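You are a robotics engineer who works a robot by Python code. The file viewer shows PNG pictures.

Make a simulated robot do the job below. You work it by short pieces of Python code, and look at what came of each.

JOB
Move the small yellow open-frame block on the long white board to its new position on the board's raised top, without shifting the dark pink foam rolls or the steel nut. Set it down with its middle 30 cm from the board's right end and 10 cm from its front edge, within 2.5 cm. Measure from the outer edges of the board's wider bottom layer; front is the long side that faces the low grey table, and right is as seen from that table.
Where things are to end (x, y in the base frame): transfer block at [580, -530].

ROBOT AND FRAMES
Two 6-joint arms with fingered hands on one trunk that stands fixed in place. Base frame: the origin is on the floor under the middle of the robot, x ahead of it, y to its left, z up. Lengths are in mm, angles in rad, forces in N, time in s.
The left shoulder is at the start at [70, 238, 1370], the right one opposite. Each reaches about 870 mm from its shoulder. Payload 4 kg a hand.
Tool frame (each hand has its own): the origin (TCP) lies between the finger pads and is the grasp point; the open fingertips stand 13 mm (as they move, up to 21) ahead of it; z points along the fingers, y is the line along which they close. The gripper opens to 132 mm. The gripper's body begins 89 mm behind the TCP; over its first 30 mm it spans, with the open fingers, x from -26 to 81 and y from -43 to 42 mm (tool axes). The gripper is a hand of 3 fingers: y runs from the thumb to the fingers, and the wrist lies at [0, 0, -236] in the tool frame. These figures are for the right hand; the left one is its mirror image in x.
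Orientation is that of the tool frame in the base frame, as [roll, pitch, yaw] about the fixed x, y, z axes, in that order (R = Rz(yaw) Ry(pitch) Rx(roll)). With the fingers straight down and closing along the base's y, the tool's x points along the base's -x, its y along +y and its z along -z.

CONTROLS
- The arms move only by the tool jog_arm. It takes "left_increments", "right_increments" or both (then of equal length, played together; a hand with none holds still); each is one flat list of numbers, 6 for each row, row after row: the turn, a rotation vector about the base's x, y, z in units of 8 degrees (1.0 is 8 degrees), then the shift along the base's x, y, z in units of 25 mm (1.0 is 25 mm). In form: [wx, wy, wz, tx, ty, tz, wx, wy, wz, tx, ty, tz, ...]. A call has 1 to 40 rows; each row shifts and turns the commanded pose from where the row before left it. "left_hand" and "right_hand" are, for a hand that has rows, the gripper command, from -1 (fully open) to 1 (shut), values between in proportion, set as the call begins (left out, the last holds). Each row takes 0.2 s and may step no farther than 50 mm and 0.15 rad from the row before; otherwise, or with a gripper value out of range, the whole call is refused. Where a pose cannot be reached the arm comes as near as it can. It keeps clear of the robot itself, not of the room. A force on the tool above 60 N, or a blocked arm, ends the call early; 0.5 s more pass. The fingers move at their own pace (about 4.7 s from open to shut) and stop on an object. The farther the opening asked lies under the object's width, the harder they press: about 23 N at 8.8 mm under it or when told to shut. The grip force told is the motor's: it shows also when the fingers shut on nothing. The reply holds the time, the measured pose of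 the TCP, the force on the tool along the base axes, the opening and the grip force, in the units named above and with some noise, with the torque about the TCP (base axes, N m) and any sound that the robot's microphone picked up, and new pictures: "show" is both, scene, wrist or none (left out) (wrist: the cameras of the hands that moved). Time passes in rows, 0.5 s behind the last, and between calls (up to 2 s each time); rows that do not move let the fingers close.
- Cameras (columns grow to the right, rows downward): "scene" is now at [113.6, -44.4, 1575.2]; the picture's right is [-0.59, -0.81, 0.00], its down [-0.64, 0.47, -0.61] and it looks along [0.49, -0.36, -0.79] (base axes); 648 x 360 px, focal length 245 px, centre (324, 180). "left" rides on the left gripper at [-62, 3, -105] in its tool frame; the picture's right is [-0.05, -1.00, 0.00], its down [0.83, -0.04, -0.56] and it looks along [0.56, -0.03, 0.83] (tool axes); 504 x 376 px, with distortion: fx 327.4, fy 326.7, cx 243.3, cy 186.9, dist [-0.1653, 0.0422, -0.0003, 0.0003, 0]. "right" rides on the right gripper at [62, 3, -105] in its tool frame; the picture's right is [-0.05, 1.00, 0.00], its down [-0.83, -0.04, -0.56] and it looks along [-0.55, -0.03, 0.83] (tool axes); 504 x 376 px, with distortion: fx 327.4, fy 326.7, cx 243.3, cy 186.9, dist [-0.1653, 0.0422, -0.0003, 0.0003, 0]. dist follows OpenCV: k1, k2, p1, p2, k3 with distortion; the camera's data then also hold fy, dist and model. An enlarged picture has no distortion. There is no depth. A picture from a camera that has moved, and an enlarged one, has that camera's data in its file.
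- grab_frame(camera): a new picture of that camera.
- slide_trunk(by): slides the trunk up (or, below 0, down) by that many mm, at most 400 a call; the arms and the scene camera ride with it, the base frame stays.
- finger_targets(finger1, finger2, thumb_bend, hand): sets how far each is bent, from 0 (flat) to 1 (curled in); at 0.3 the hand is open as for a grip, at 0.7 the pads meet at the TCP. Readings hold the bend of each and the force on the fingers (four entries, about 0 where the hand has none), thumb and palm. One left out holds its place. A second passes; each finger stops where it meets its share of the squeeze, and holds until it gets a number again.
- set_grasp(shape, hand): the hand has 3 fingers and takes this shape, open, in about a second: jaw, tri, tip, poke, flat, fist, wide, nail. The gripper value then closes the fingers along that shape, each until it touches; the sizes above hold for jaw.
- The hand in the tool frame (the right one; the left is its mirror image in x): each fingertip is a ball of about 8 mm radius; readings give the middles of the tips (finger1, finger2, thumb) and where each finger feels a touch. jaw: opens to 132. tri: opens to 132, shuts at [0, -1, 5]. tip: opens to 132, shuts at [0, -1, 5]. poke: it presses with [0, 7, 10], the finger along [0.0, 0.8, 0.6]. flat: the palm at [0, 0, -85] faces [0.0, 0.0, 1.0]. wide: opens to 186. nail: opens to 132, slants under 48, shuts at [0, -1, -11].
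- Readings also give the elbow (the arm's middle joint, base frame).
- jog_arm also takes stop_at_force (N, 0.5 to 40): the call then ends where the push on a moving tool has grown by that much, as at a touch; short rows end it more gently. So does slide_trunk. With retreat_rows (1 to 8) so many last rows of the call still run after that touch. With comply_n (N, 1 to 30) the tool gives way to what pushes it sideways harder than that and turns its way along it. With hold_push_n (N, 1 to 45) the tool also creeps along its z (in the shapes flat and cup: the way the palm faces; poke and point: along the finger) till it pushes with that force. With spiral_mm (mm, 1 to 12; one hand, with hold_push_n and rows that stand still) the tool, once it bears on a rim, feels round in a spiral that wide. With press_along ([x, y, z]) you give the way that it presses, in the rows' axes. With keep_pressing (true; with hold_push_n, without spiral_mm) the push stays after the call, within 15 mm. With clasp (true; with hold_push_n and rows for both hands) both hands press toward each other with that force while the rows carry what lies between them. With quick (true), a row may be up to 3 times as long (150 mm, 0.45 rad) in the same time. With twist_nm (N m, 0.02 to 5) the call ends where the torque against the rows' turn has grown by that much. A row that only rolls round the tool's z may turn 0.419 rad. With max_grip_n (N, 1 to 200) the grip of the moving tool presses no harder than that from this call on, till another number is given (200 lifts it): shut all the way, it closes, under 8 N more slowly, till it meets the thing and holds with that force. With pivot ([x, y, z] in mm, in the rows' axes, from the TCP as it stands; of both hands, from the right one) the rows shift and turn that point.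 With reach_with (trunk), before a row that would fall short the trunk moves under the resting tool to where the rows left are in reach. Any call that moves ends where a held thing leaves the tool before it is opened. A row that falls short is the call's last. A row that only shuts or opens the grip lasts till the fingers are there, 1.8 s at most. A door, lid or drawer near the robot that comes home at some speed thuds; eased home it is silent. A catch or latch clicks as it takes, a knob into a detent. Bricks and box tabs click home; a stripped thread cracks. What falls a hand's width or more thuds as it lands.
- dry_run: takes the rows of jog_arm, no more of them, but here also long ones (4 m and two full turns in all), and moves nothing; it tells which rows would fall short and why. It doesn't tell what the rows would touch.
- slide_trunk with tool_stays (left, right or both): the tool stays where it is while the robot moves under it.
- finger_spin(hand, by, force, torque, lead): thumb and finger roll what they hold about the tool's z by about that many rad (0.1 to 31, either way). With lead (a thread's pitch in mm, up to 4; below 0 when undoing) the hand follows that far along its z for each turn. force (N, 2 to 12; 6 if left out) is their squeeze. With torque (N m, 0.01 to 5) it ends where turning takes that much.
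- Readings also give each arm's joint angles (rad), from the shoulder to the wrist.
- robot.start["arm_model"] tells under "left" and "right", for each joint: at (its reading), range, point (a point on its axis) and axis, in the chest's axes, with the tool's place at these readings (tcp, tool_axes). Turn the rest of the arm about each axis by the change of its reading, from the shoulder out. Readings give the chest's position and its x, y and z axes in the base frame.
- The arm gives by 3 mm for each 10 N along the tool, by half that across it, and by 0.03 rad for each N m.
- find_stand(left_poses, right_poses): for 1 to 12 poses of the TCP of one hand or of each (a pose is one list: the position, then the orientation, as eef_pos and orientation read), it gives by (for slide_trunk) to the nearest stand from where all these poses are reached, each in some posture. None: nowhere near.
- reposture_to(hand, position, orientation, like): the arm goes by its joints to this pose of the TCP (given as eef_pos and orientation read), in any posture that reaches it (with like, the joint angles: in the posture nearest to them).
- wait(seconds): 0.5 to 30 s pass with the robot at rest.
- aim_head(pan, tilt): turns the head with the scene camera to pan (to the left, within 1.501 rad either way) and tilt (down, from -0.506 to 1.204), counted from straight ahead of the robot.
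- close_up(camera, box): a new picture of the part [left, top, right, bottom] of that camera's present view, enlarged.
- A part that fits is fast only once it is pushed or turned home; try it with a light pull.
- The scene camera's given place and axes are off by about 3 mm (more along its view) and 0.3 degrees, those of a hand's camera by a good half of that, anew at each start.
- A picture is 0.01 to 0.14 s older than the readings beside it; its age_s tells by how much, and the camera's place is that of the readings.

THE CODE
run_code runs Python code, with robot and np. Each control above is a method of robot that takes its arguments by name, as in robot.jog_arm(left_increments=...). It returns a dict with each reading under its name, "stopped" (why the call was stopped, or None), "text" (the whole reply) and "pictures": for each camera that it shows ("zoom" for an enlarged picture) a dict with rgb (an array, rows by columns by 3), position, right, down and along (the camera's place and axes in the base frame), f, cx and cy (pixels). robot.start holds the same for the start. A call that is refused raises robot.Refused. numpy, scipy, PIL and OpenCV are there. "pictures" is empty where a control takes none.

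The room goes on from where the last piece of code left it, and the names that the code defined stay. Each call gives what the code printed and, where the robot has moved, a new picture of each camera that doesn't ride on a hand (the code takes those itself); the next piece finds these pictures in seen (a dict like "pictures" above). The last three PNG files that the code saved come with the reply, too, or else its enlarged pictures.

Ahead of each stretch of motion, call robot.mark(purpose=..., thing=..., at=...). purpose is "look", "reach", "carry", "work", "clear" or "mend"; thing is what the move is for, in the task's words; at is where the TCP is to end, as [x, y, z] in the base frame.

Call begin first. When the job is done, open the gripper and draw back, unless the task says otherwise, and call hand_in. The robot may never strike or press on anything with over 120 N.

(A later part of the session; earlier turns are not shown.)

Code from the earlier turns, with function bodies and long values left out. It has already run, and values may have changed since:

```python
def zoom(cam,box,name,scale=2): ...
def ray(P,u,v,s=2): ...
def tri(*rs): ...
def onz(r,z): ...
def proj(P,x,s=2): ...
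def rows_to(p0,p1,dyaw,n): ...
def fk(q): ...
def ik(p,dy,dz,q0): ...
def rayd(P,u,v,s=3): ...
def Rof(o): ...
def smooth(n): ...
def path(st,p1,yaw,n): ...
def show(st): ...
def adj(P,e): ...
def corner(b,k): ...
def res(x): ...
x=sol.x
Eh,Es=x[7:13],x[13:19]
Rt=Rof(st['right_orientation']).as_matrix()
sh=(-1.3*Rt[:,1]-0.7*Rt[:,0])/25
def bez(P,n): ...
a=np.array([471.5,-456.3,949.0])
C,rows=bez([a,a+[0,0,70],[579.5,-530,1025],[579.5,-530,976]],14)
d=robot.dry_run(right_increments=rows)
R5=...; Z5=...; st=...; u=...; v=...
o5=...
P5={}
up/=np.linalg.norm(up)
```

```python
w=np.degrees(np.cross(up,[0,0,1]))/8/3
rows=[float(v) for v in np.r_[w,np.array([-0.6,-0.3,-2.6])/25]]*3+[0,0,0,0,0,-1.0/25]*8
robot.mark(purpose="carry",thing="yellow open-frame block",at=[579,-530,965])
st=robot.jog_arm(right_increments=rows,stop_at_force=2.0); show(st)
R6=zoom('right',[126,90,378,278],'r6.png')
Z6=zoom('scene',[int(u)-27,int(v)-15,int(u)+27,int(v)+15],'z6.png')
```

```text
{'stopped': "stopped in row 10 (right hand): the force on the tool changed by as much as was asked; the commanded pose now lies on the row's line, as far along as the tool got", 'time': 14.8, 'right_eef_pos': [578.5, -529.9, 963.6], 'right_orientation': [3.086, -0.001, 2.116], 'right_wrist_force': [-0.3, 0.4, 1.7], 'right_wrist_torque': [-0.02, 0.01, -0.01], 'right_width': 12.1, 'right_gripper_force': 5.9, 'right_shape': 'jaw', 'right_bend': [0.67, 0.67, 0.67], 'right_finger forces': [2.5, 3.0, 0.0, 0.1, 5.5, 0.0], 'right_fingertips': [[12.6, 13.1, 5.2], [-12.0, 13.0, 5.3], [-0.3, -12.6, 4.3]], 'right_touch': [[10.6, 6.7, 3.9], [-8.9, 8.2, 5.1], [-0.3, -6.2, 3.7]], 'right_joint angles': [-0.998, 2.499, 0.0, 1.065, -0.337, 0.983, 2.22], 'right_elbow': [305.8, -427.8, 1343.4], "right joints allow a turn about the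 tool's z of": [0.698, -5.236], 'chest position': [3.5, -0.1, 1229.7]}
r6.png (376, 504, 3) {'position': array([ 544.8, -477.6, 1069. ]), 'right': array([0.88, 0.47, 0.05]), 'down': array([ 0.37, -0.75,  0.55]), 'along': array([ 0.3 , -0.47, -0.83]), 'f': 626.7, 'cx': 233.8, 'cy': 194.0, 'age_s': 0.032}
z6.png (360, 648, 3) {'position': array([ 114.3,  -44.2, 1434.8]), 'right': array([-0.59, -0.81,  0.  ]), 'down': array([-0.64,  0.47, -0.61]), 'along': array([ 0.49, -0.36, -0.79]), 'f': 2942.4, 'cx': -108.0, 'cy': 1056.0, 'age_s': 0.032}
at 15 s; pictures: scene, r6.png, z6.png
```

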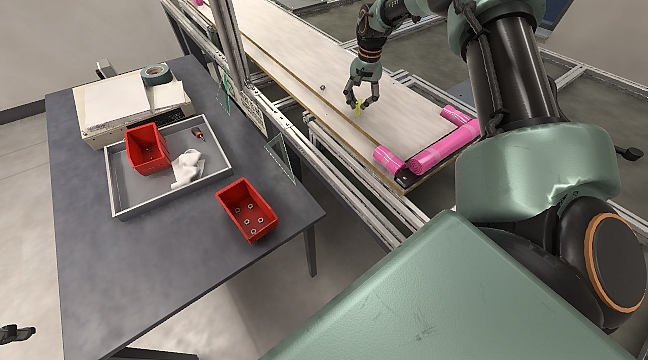

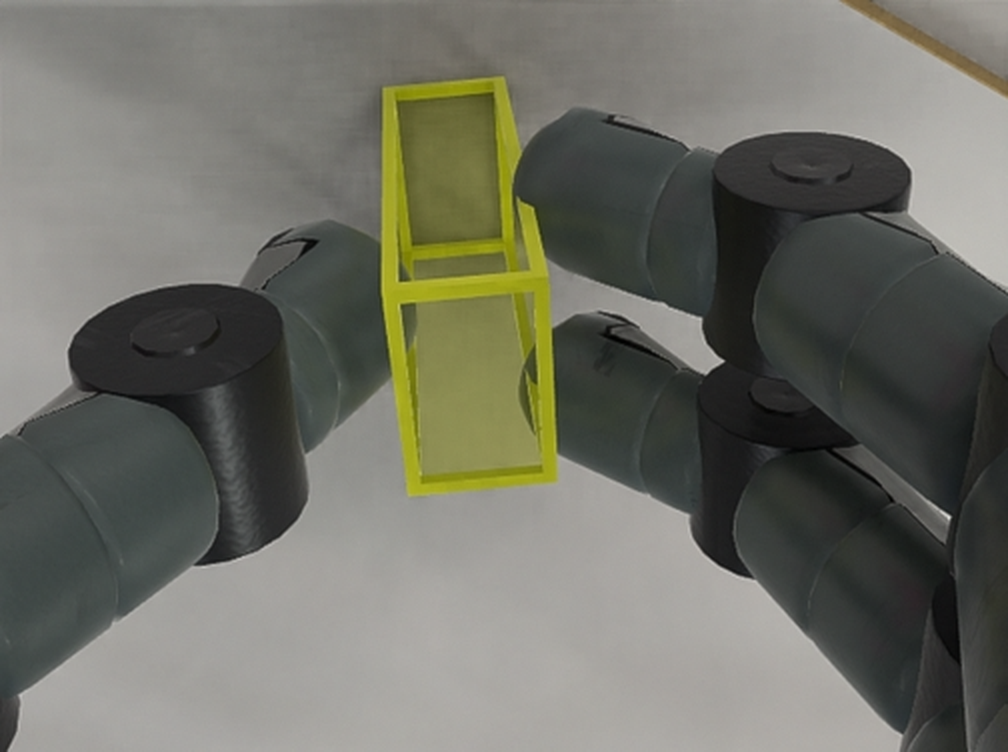

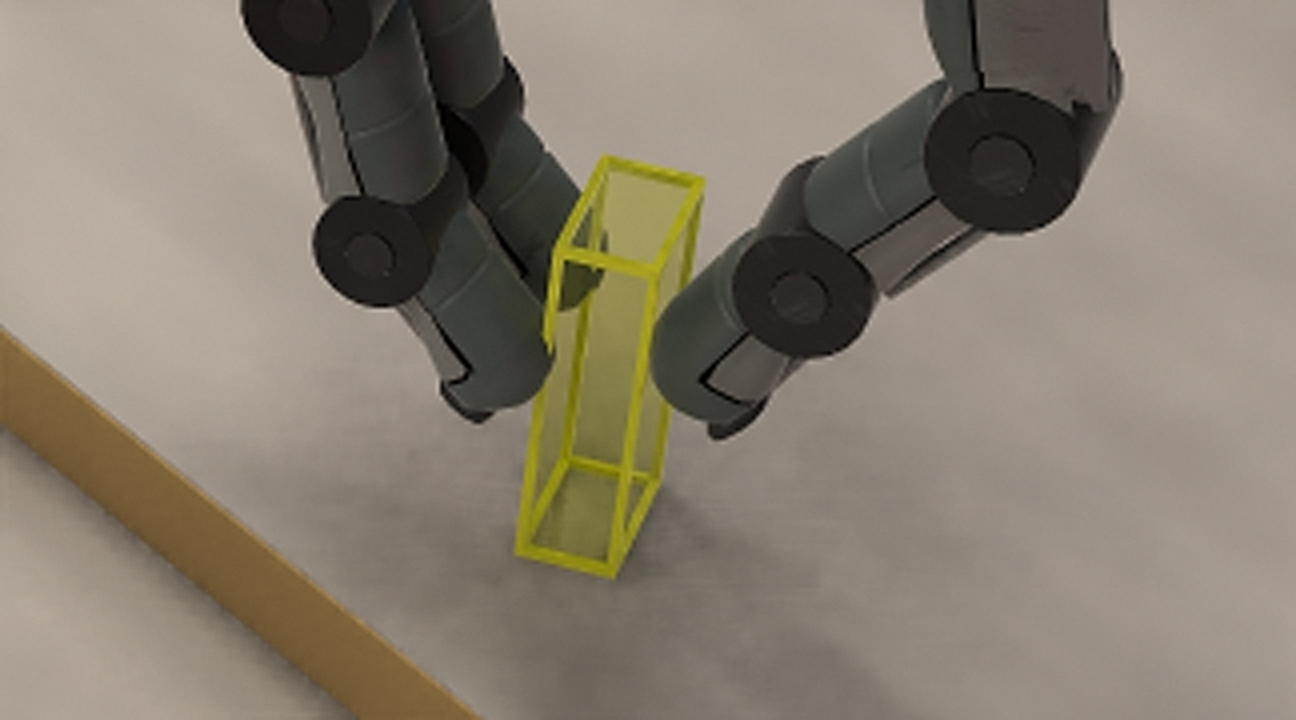

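```python
a=np.array(st['right_eef_pos'])
C,rows=bez([a,a+[0,0,60],a+[0,0,105],[530,-510,1090]],10)
rows=[0.0]*6*5+rows
d=robot.dry_run(right_increments=rows); print(d['text'])
if 'every row' in d['text']:
    robot.mark(purpose="clear",thing="yellow open-frame block",at=[530,-510,1090])
    st=robot.jog_arm(right_increments=rows,right_hand=-0.5); show(st)
    R7=zoom('right',[0,0,504,376],'r7.png')
    Z7=zoom('scene',[int(u)-27,int(v)-15,int(u)+27,int(v)+15],'z7.png')
    Z8=zoom('scene',[290,75,506,195],'z8.png')
```

```text
every row is in reach
right fingertips at the last pose, as now bent (base frame): [[535.0, -494.0, 1086.0], [547.0, -514.0, 1086.0], [519.0, -517.0, 1086.0]]
{'stopped': None, 'time': 19.9, 'right_eef_pos': [528.0, -509.0, 1090.3], 'right_orientation': [3.084, 0.001, 2.116], 'right_wrist_force': [0.5, -0.1, -0.7], 'right_wrist_torque': [0.0, 0.0, -0.02], 'right_width': 97.2, 'right_gripper_force': 0.1, 'right_shape': 'jaw', 'right_bend': [0.4, 0.4, 0.41], 'right_finger forces': [0.0, 0.1, 0.0, 0.0, 0.0, 0.0], 'right_fingertips': [[12.1, 56.7, 4.6], [-12.2, 56.6, 5.2], [-0.9, -57.3, 3.6]], 'right_joint angles': [-0.536, 2.41, 0.0, 1.354, -0.625, 1.155, 2.428], 'right_elbow': [218.5, -449.7, 1421.1], "right joints allow a turn about the tool's z of": [0.524, -5.411], 'chest position': [3.0, -0.3, 1229.7]}
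r7.png (376, 504, 3) {'position': array([ 495.3, -457.6, 1195.6]), 'right': array([0.88, 0.47, 0.06]), 'down': array([ 0.37, -0.75,  0.55]), 'along': array([ 0.3 , -0.46, -0.83]), 'f': 279.9, 'cx': 242.4, 'cy': 186.7, 'age_s': 0.056}
z7.png (360, 648, 3) {'position': array([ 113.7,  -44.4, 1434.9]), 'right': array([-0.59, -0.81,  0.  ]), 'down': array([-0.64,  0.47, -0.61]), 'along': array([ 0.49, -0.36, -0.79]), 'f': 2942.4, 'cx': -108.0, 'cy': 1056.0, 'age_s': 0.023}
z8.png (360, 648, 3) {'position': array([ 113.7,  -44.4, 1434.9]), 'right': array([-0.59, -0.81,  0.  ]), 'down': array([-0.64,  0.47, -0.61]), 'along': array([ 0.49, -0.36, -0.79]), 'f': 735.6, 'cx': 102.0, 'cy': 315.0, 'age_s': 0.023}
at 20 s; pictures: scene, r7.png, z7.png, z8.png
```

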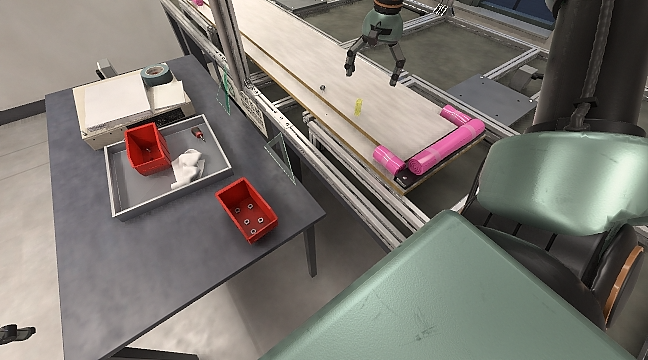

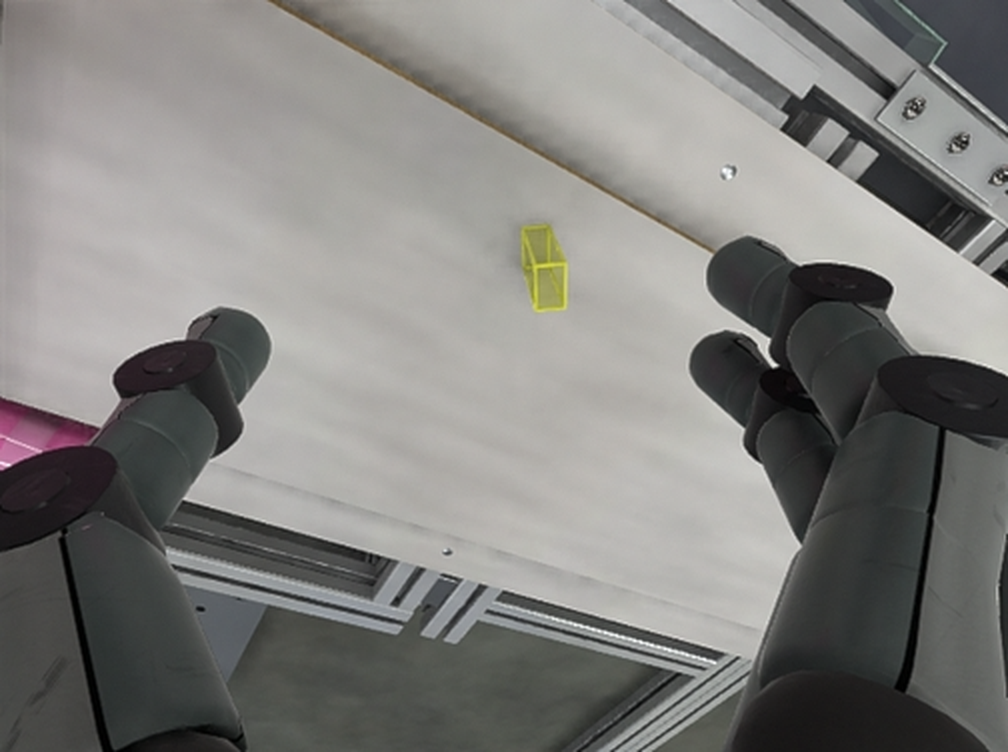

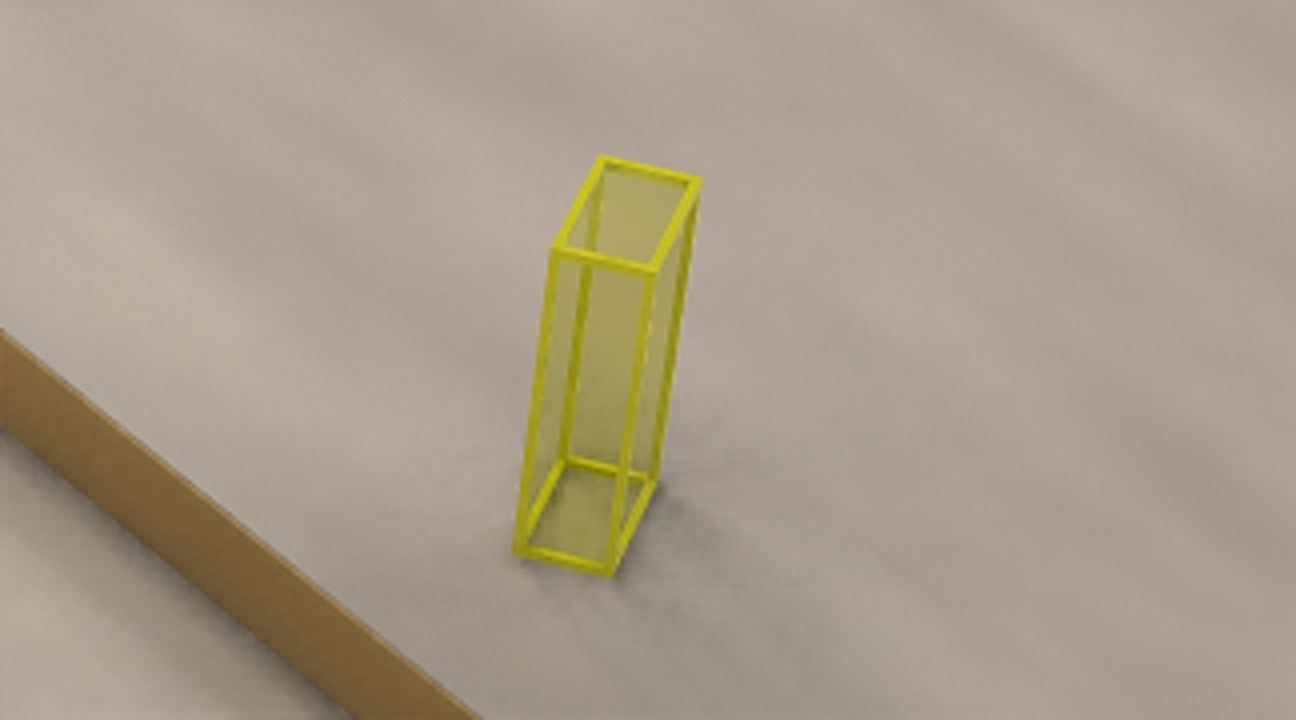

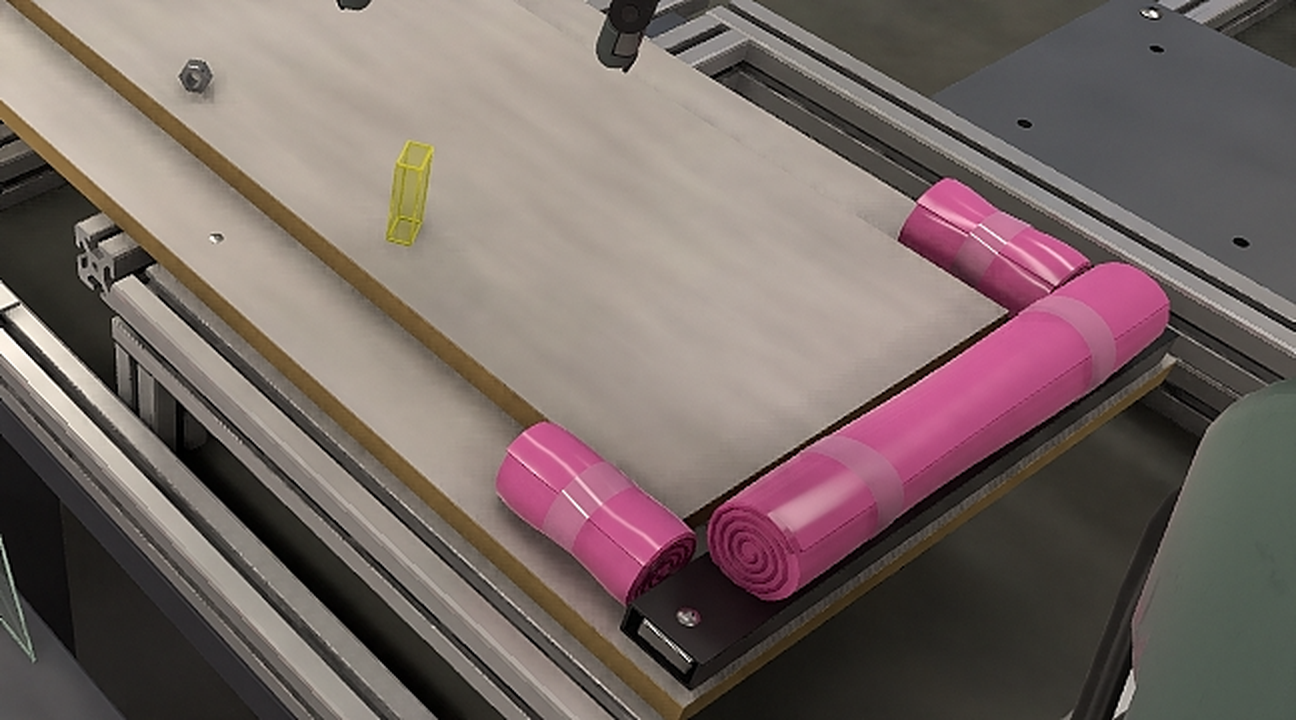

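```python
c=(onz(ray(adj(Z7,Es),512,554),929)+onz(ray(adj(Z7,Es),659,482),929))/2
k=onz(ray(adj(Z8,Es),682,708),913.3); f=onz(ray(adj(Z8,Es),0,99),913.3)
ux=(f-k)/np.linalg.norm(f-k); uy=np.array([ux[1],-ux[0],0])
print('block',c,'corner',k,'from right end',(c-k)@ux,'from front',(c-k)@uy)
print('top by two cameras',tri(ray(adj(Z7,Es),627,214),ray(adj(R7,Eh),550,287)))
print('nut now',onz(ray(adj(Z8,Es),196,76),x[27]),'before',x[25:28])
print('roll seam now',onz(ray(adj(Z8,Es),508,450),946.3))
```

```text
block [ 581.12 -529.22  929.  ] corner [ 280.73 -427.61  913.3 ] from right end 300.3588394853547 from front 101.68174049583455
top by two cameras (array([ 579.48, -527.75,  978.16]), [0.3, 0.3])
nut now [ 759.67 -518.44  935.94] before [ 757.97 -517.47  935.94]
roll seam now [ 416.36 -446.32  946.3 ]
at 20 s; pictures: none, as the robot has not moved
```

Request:
hand_in()

```text
Handed in.
```

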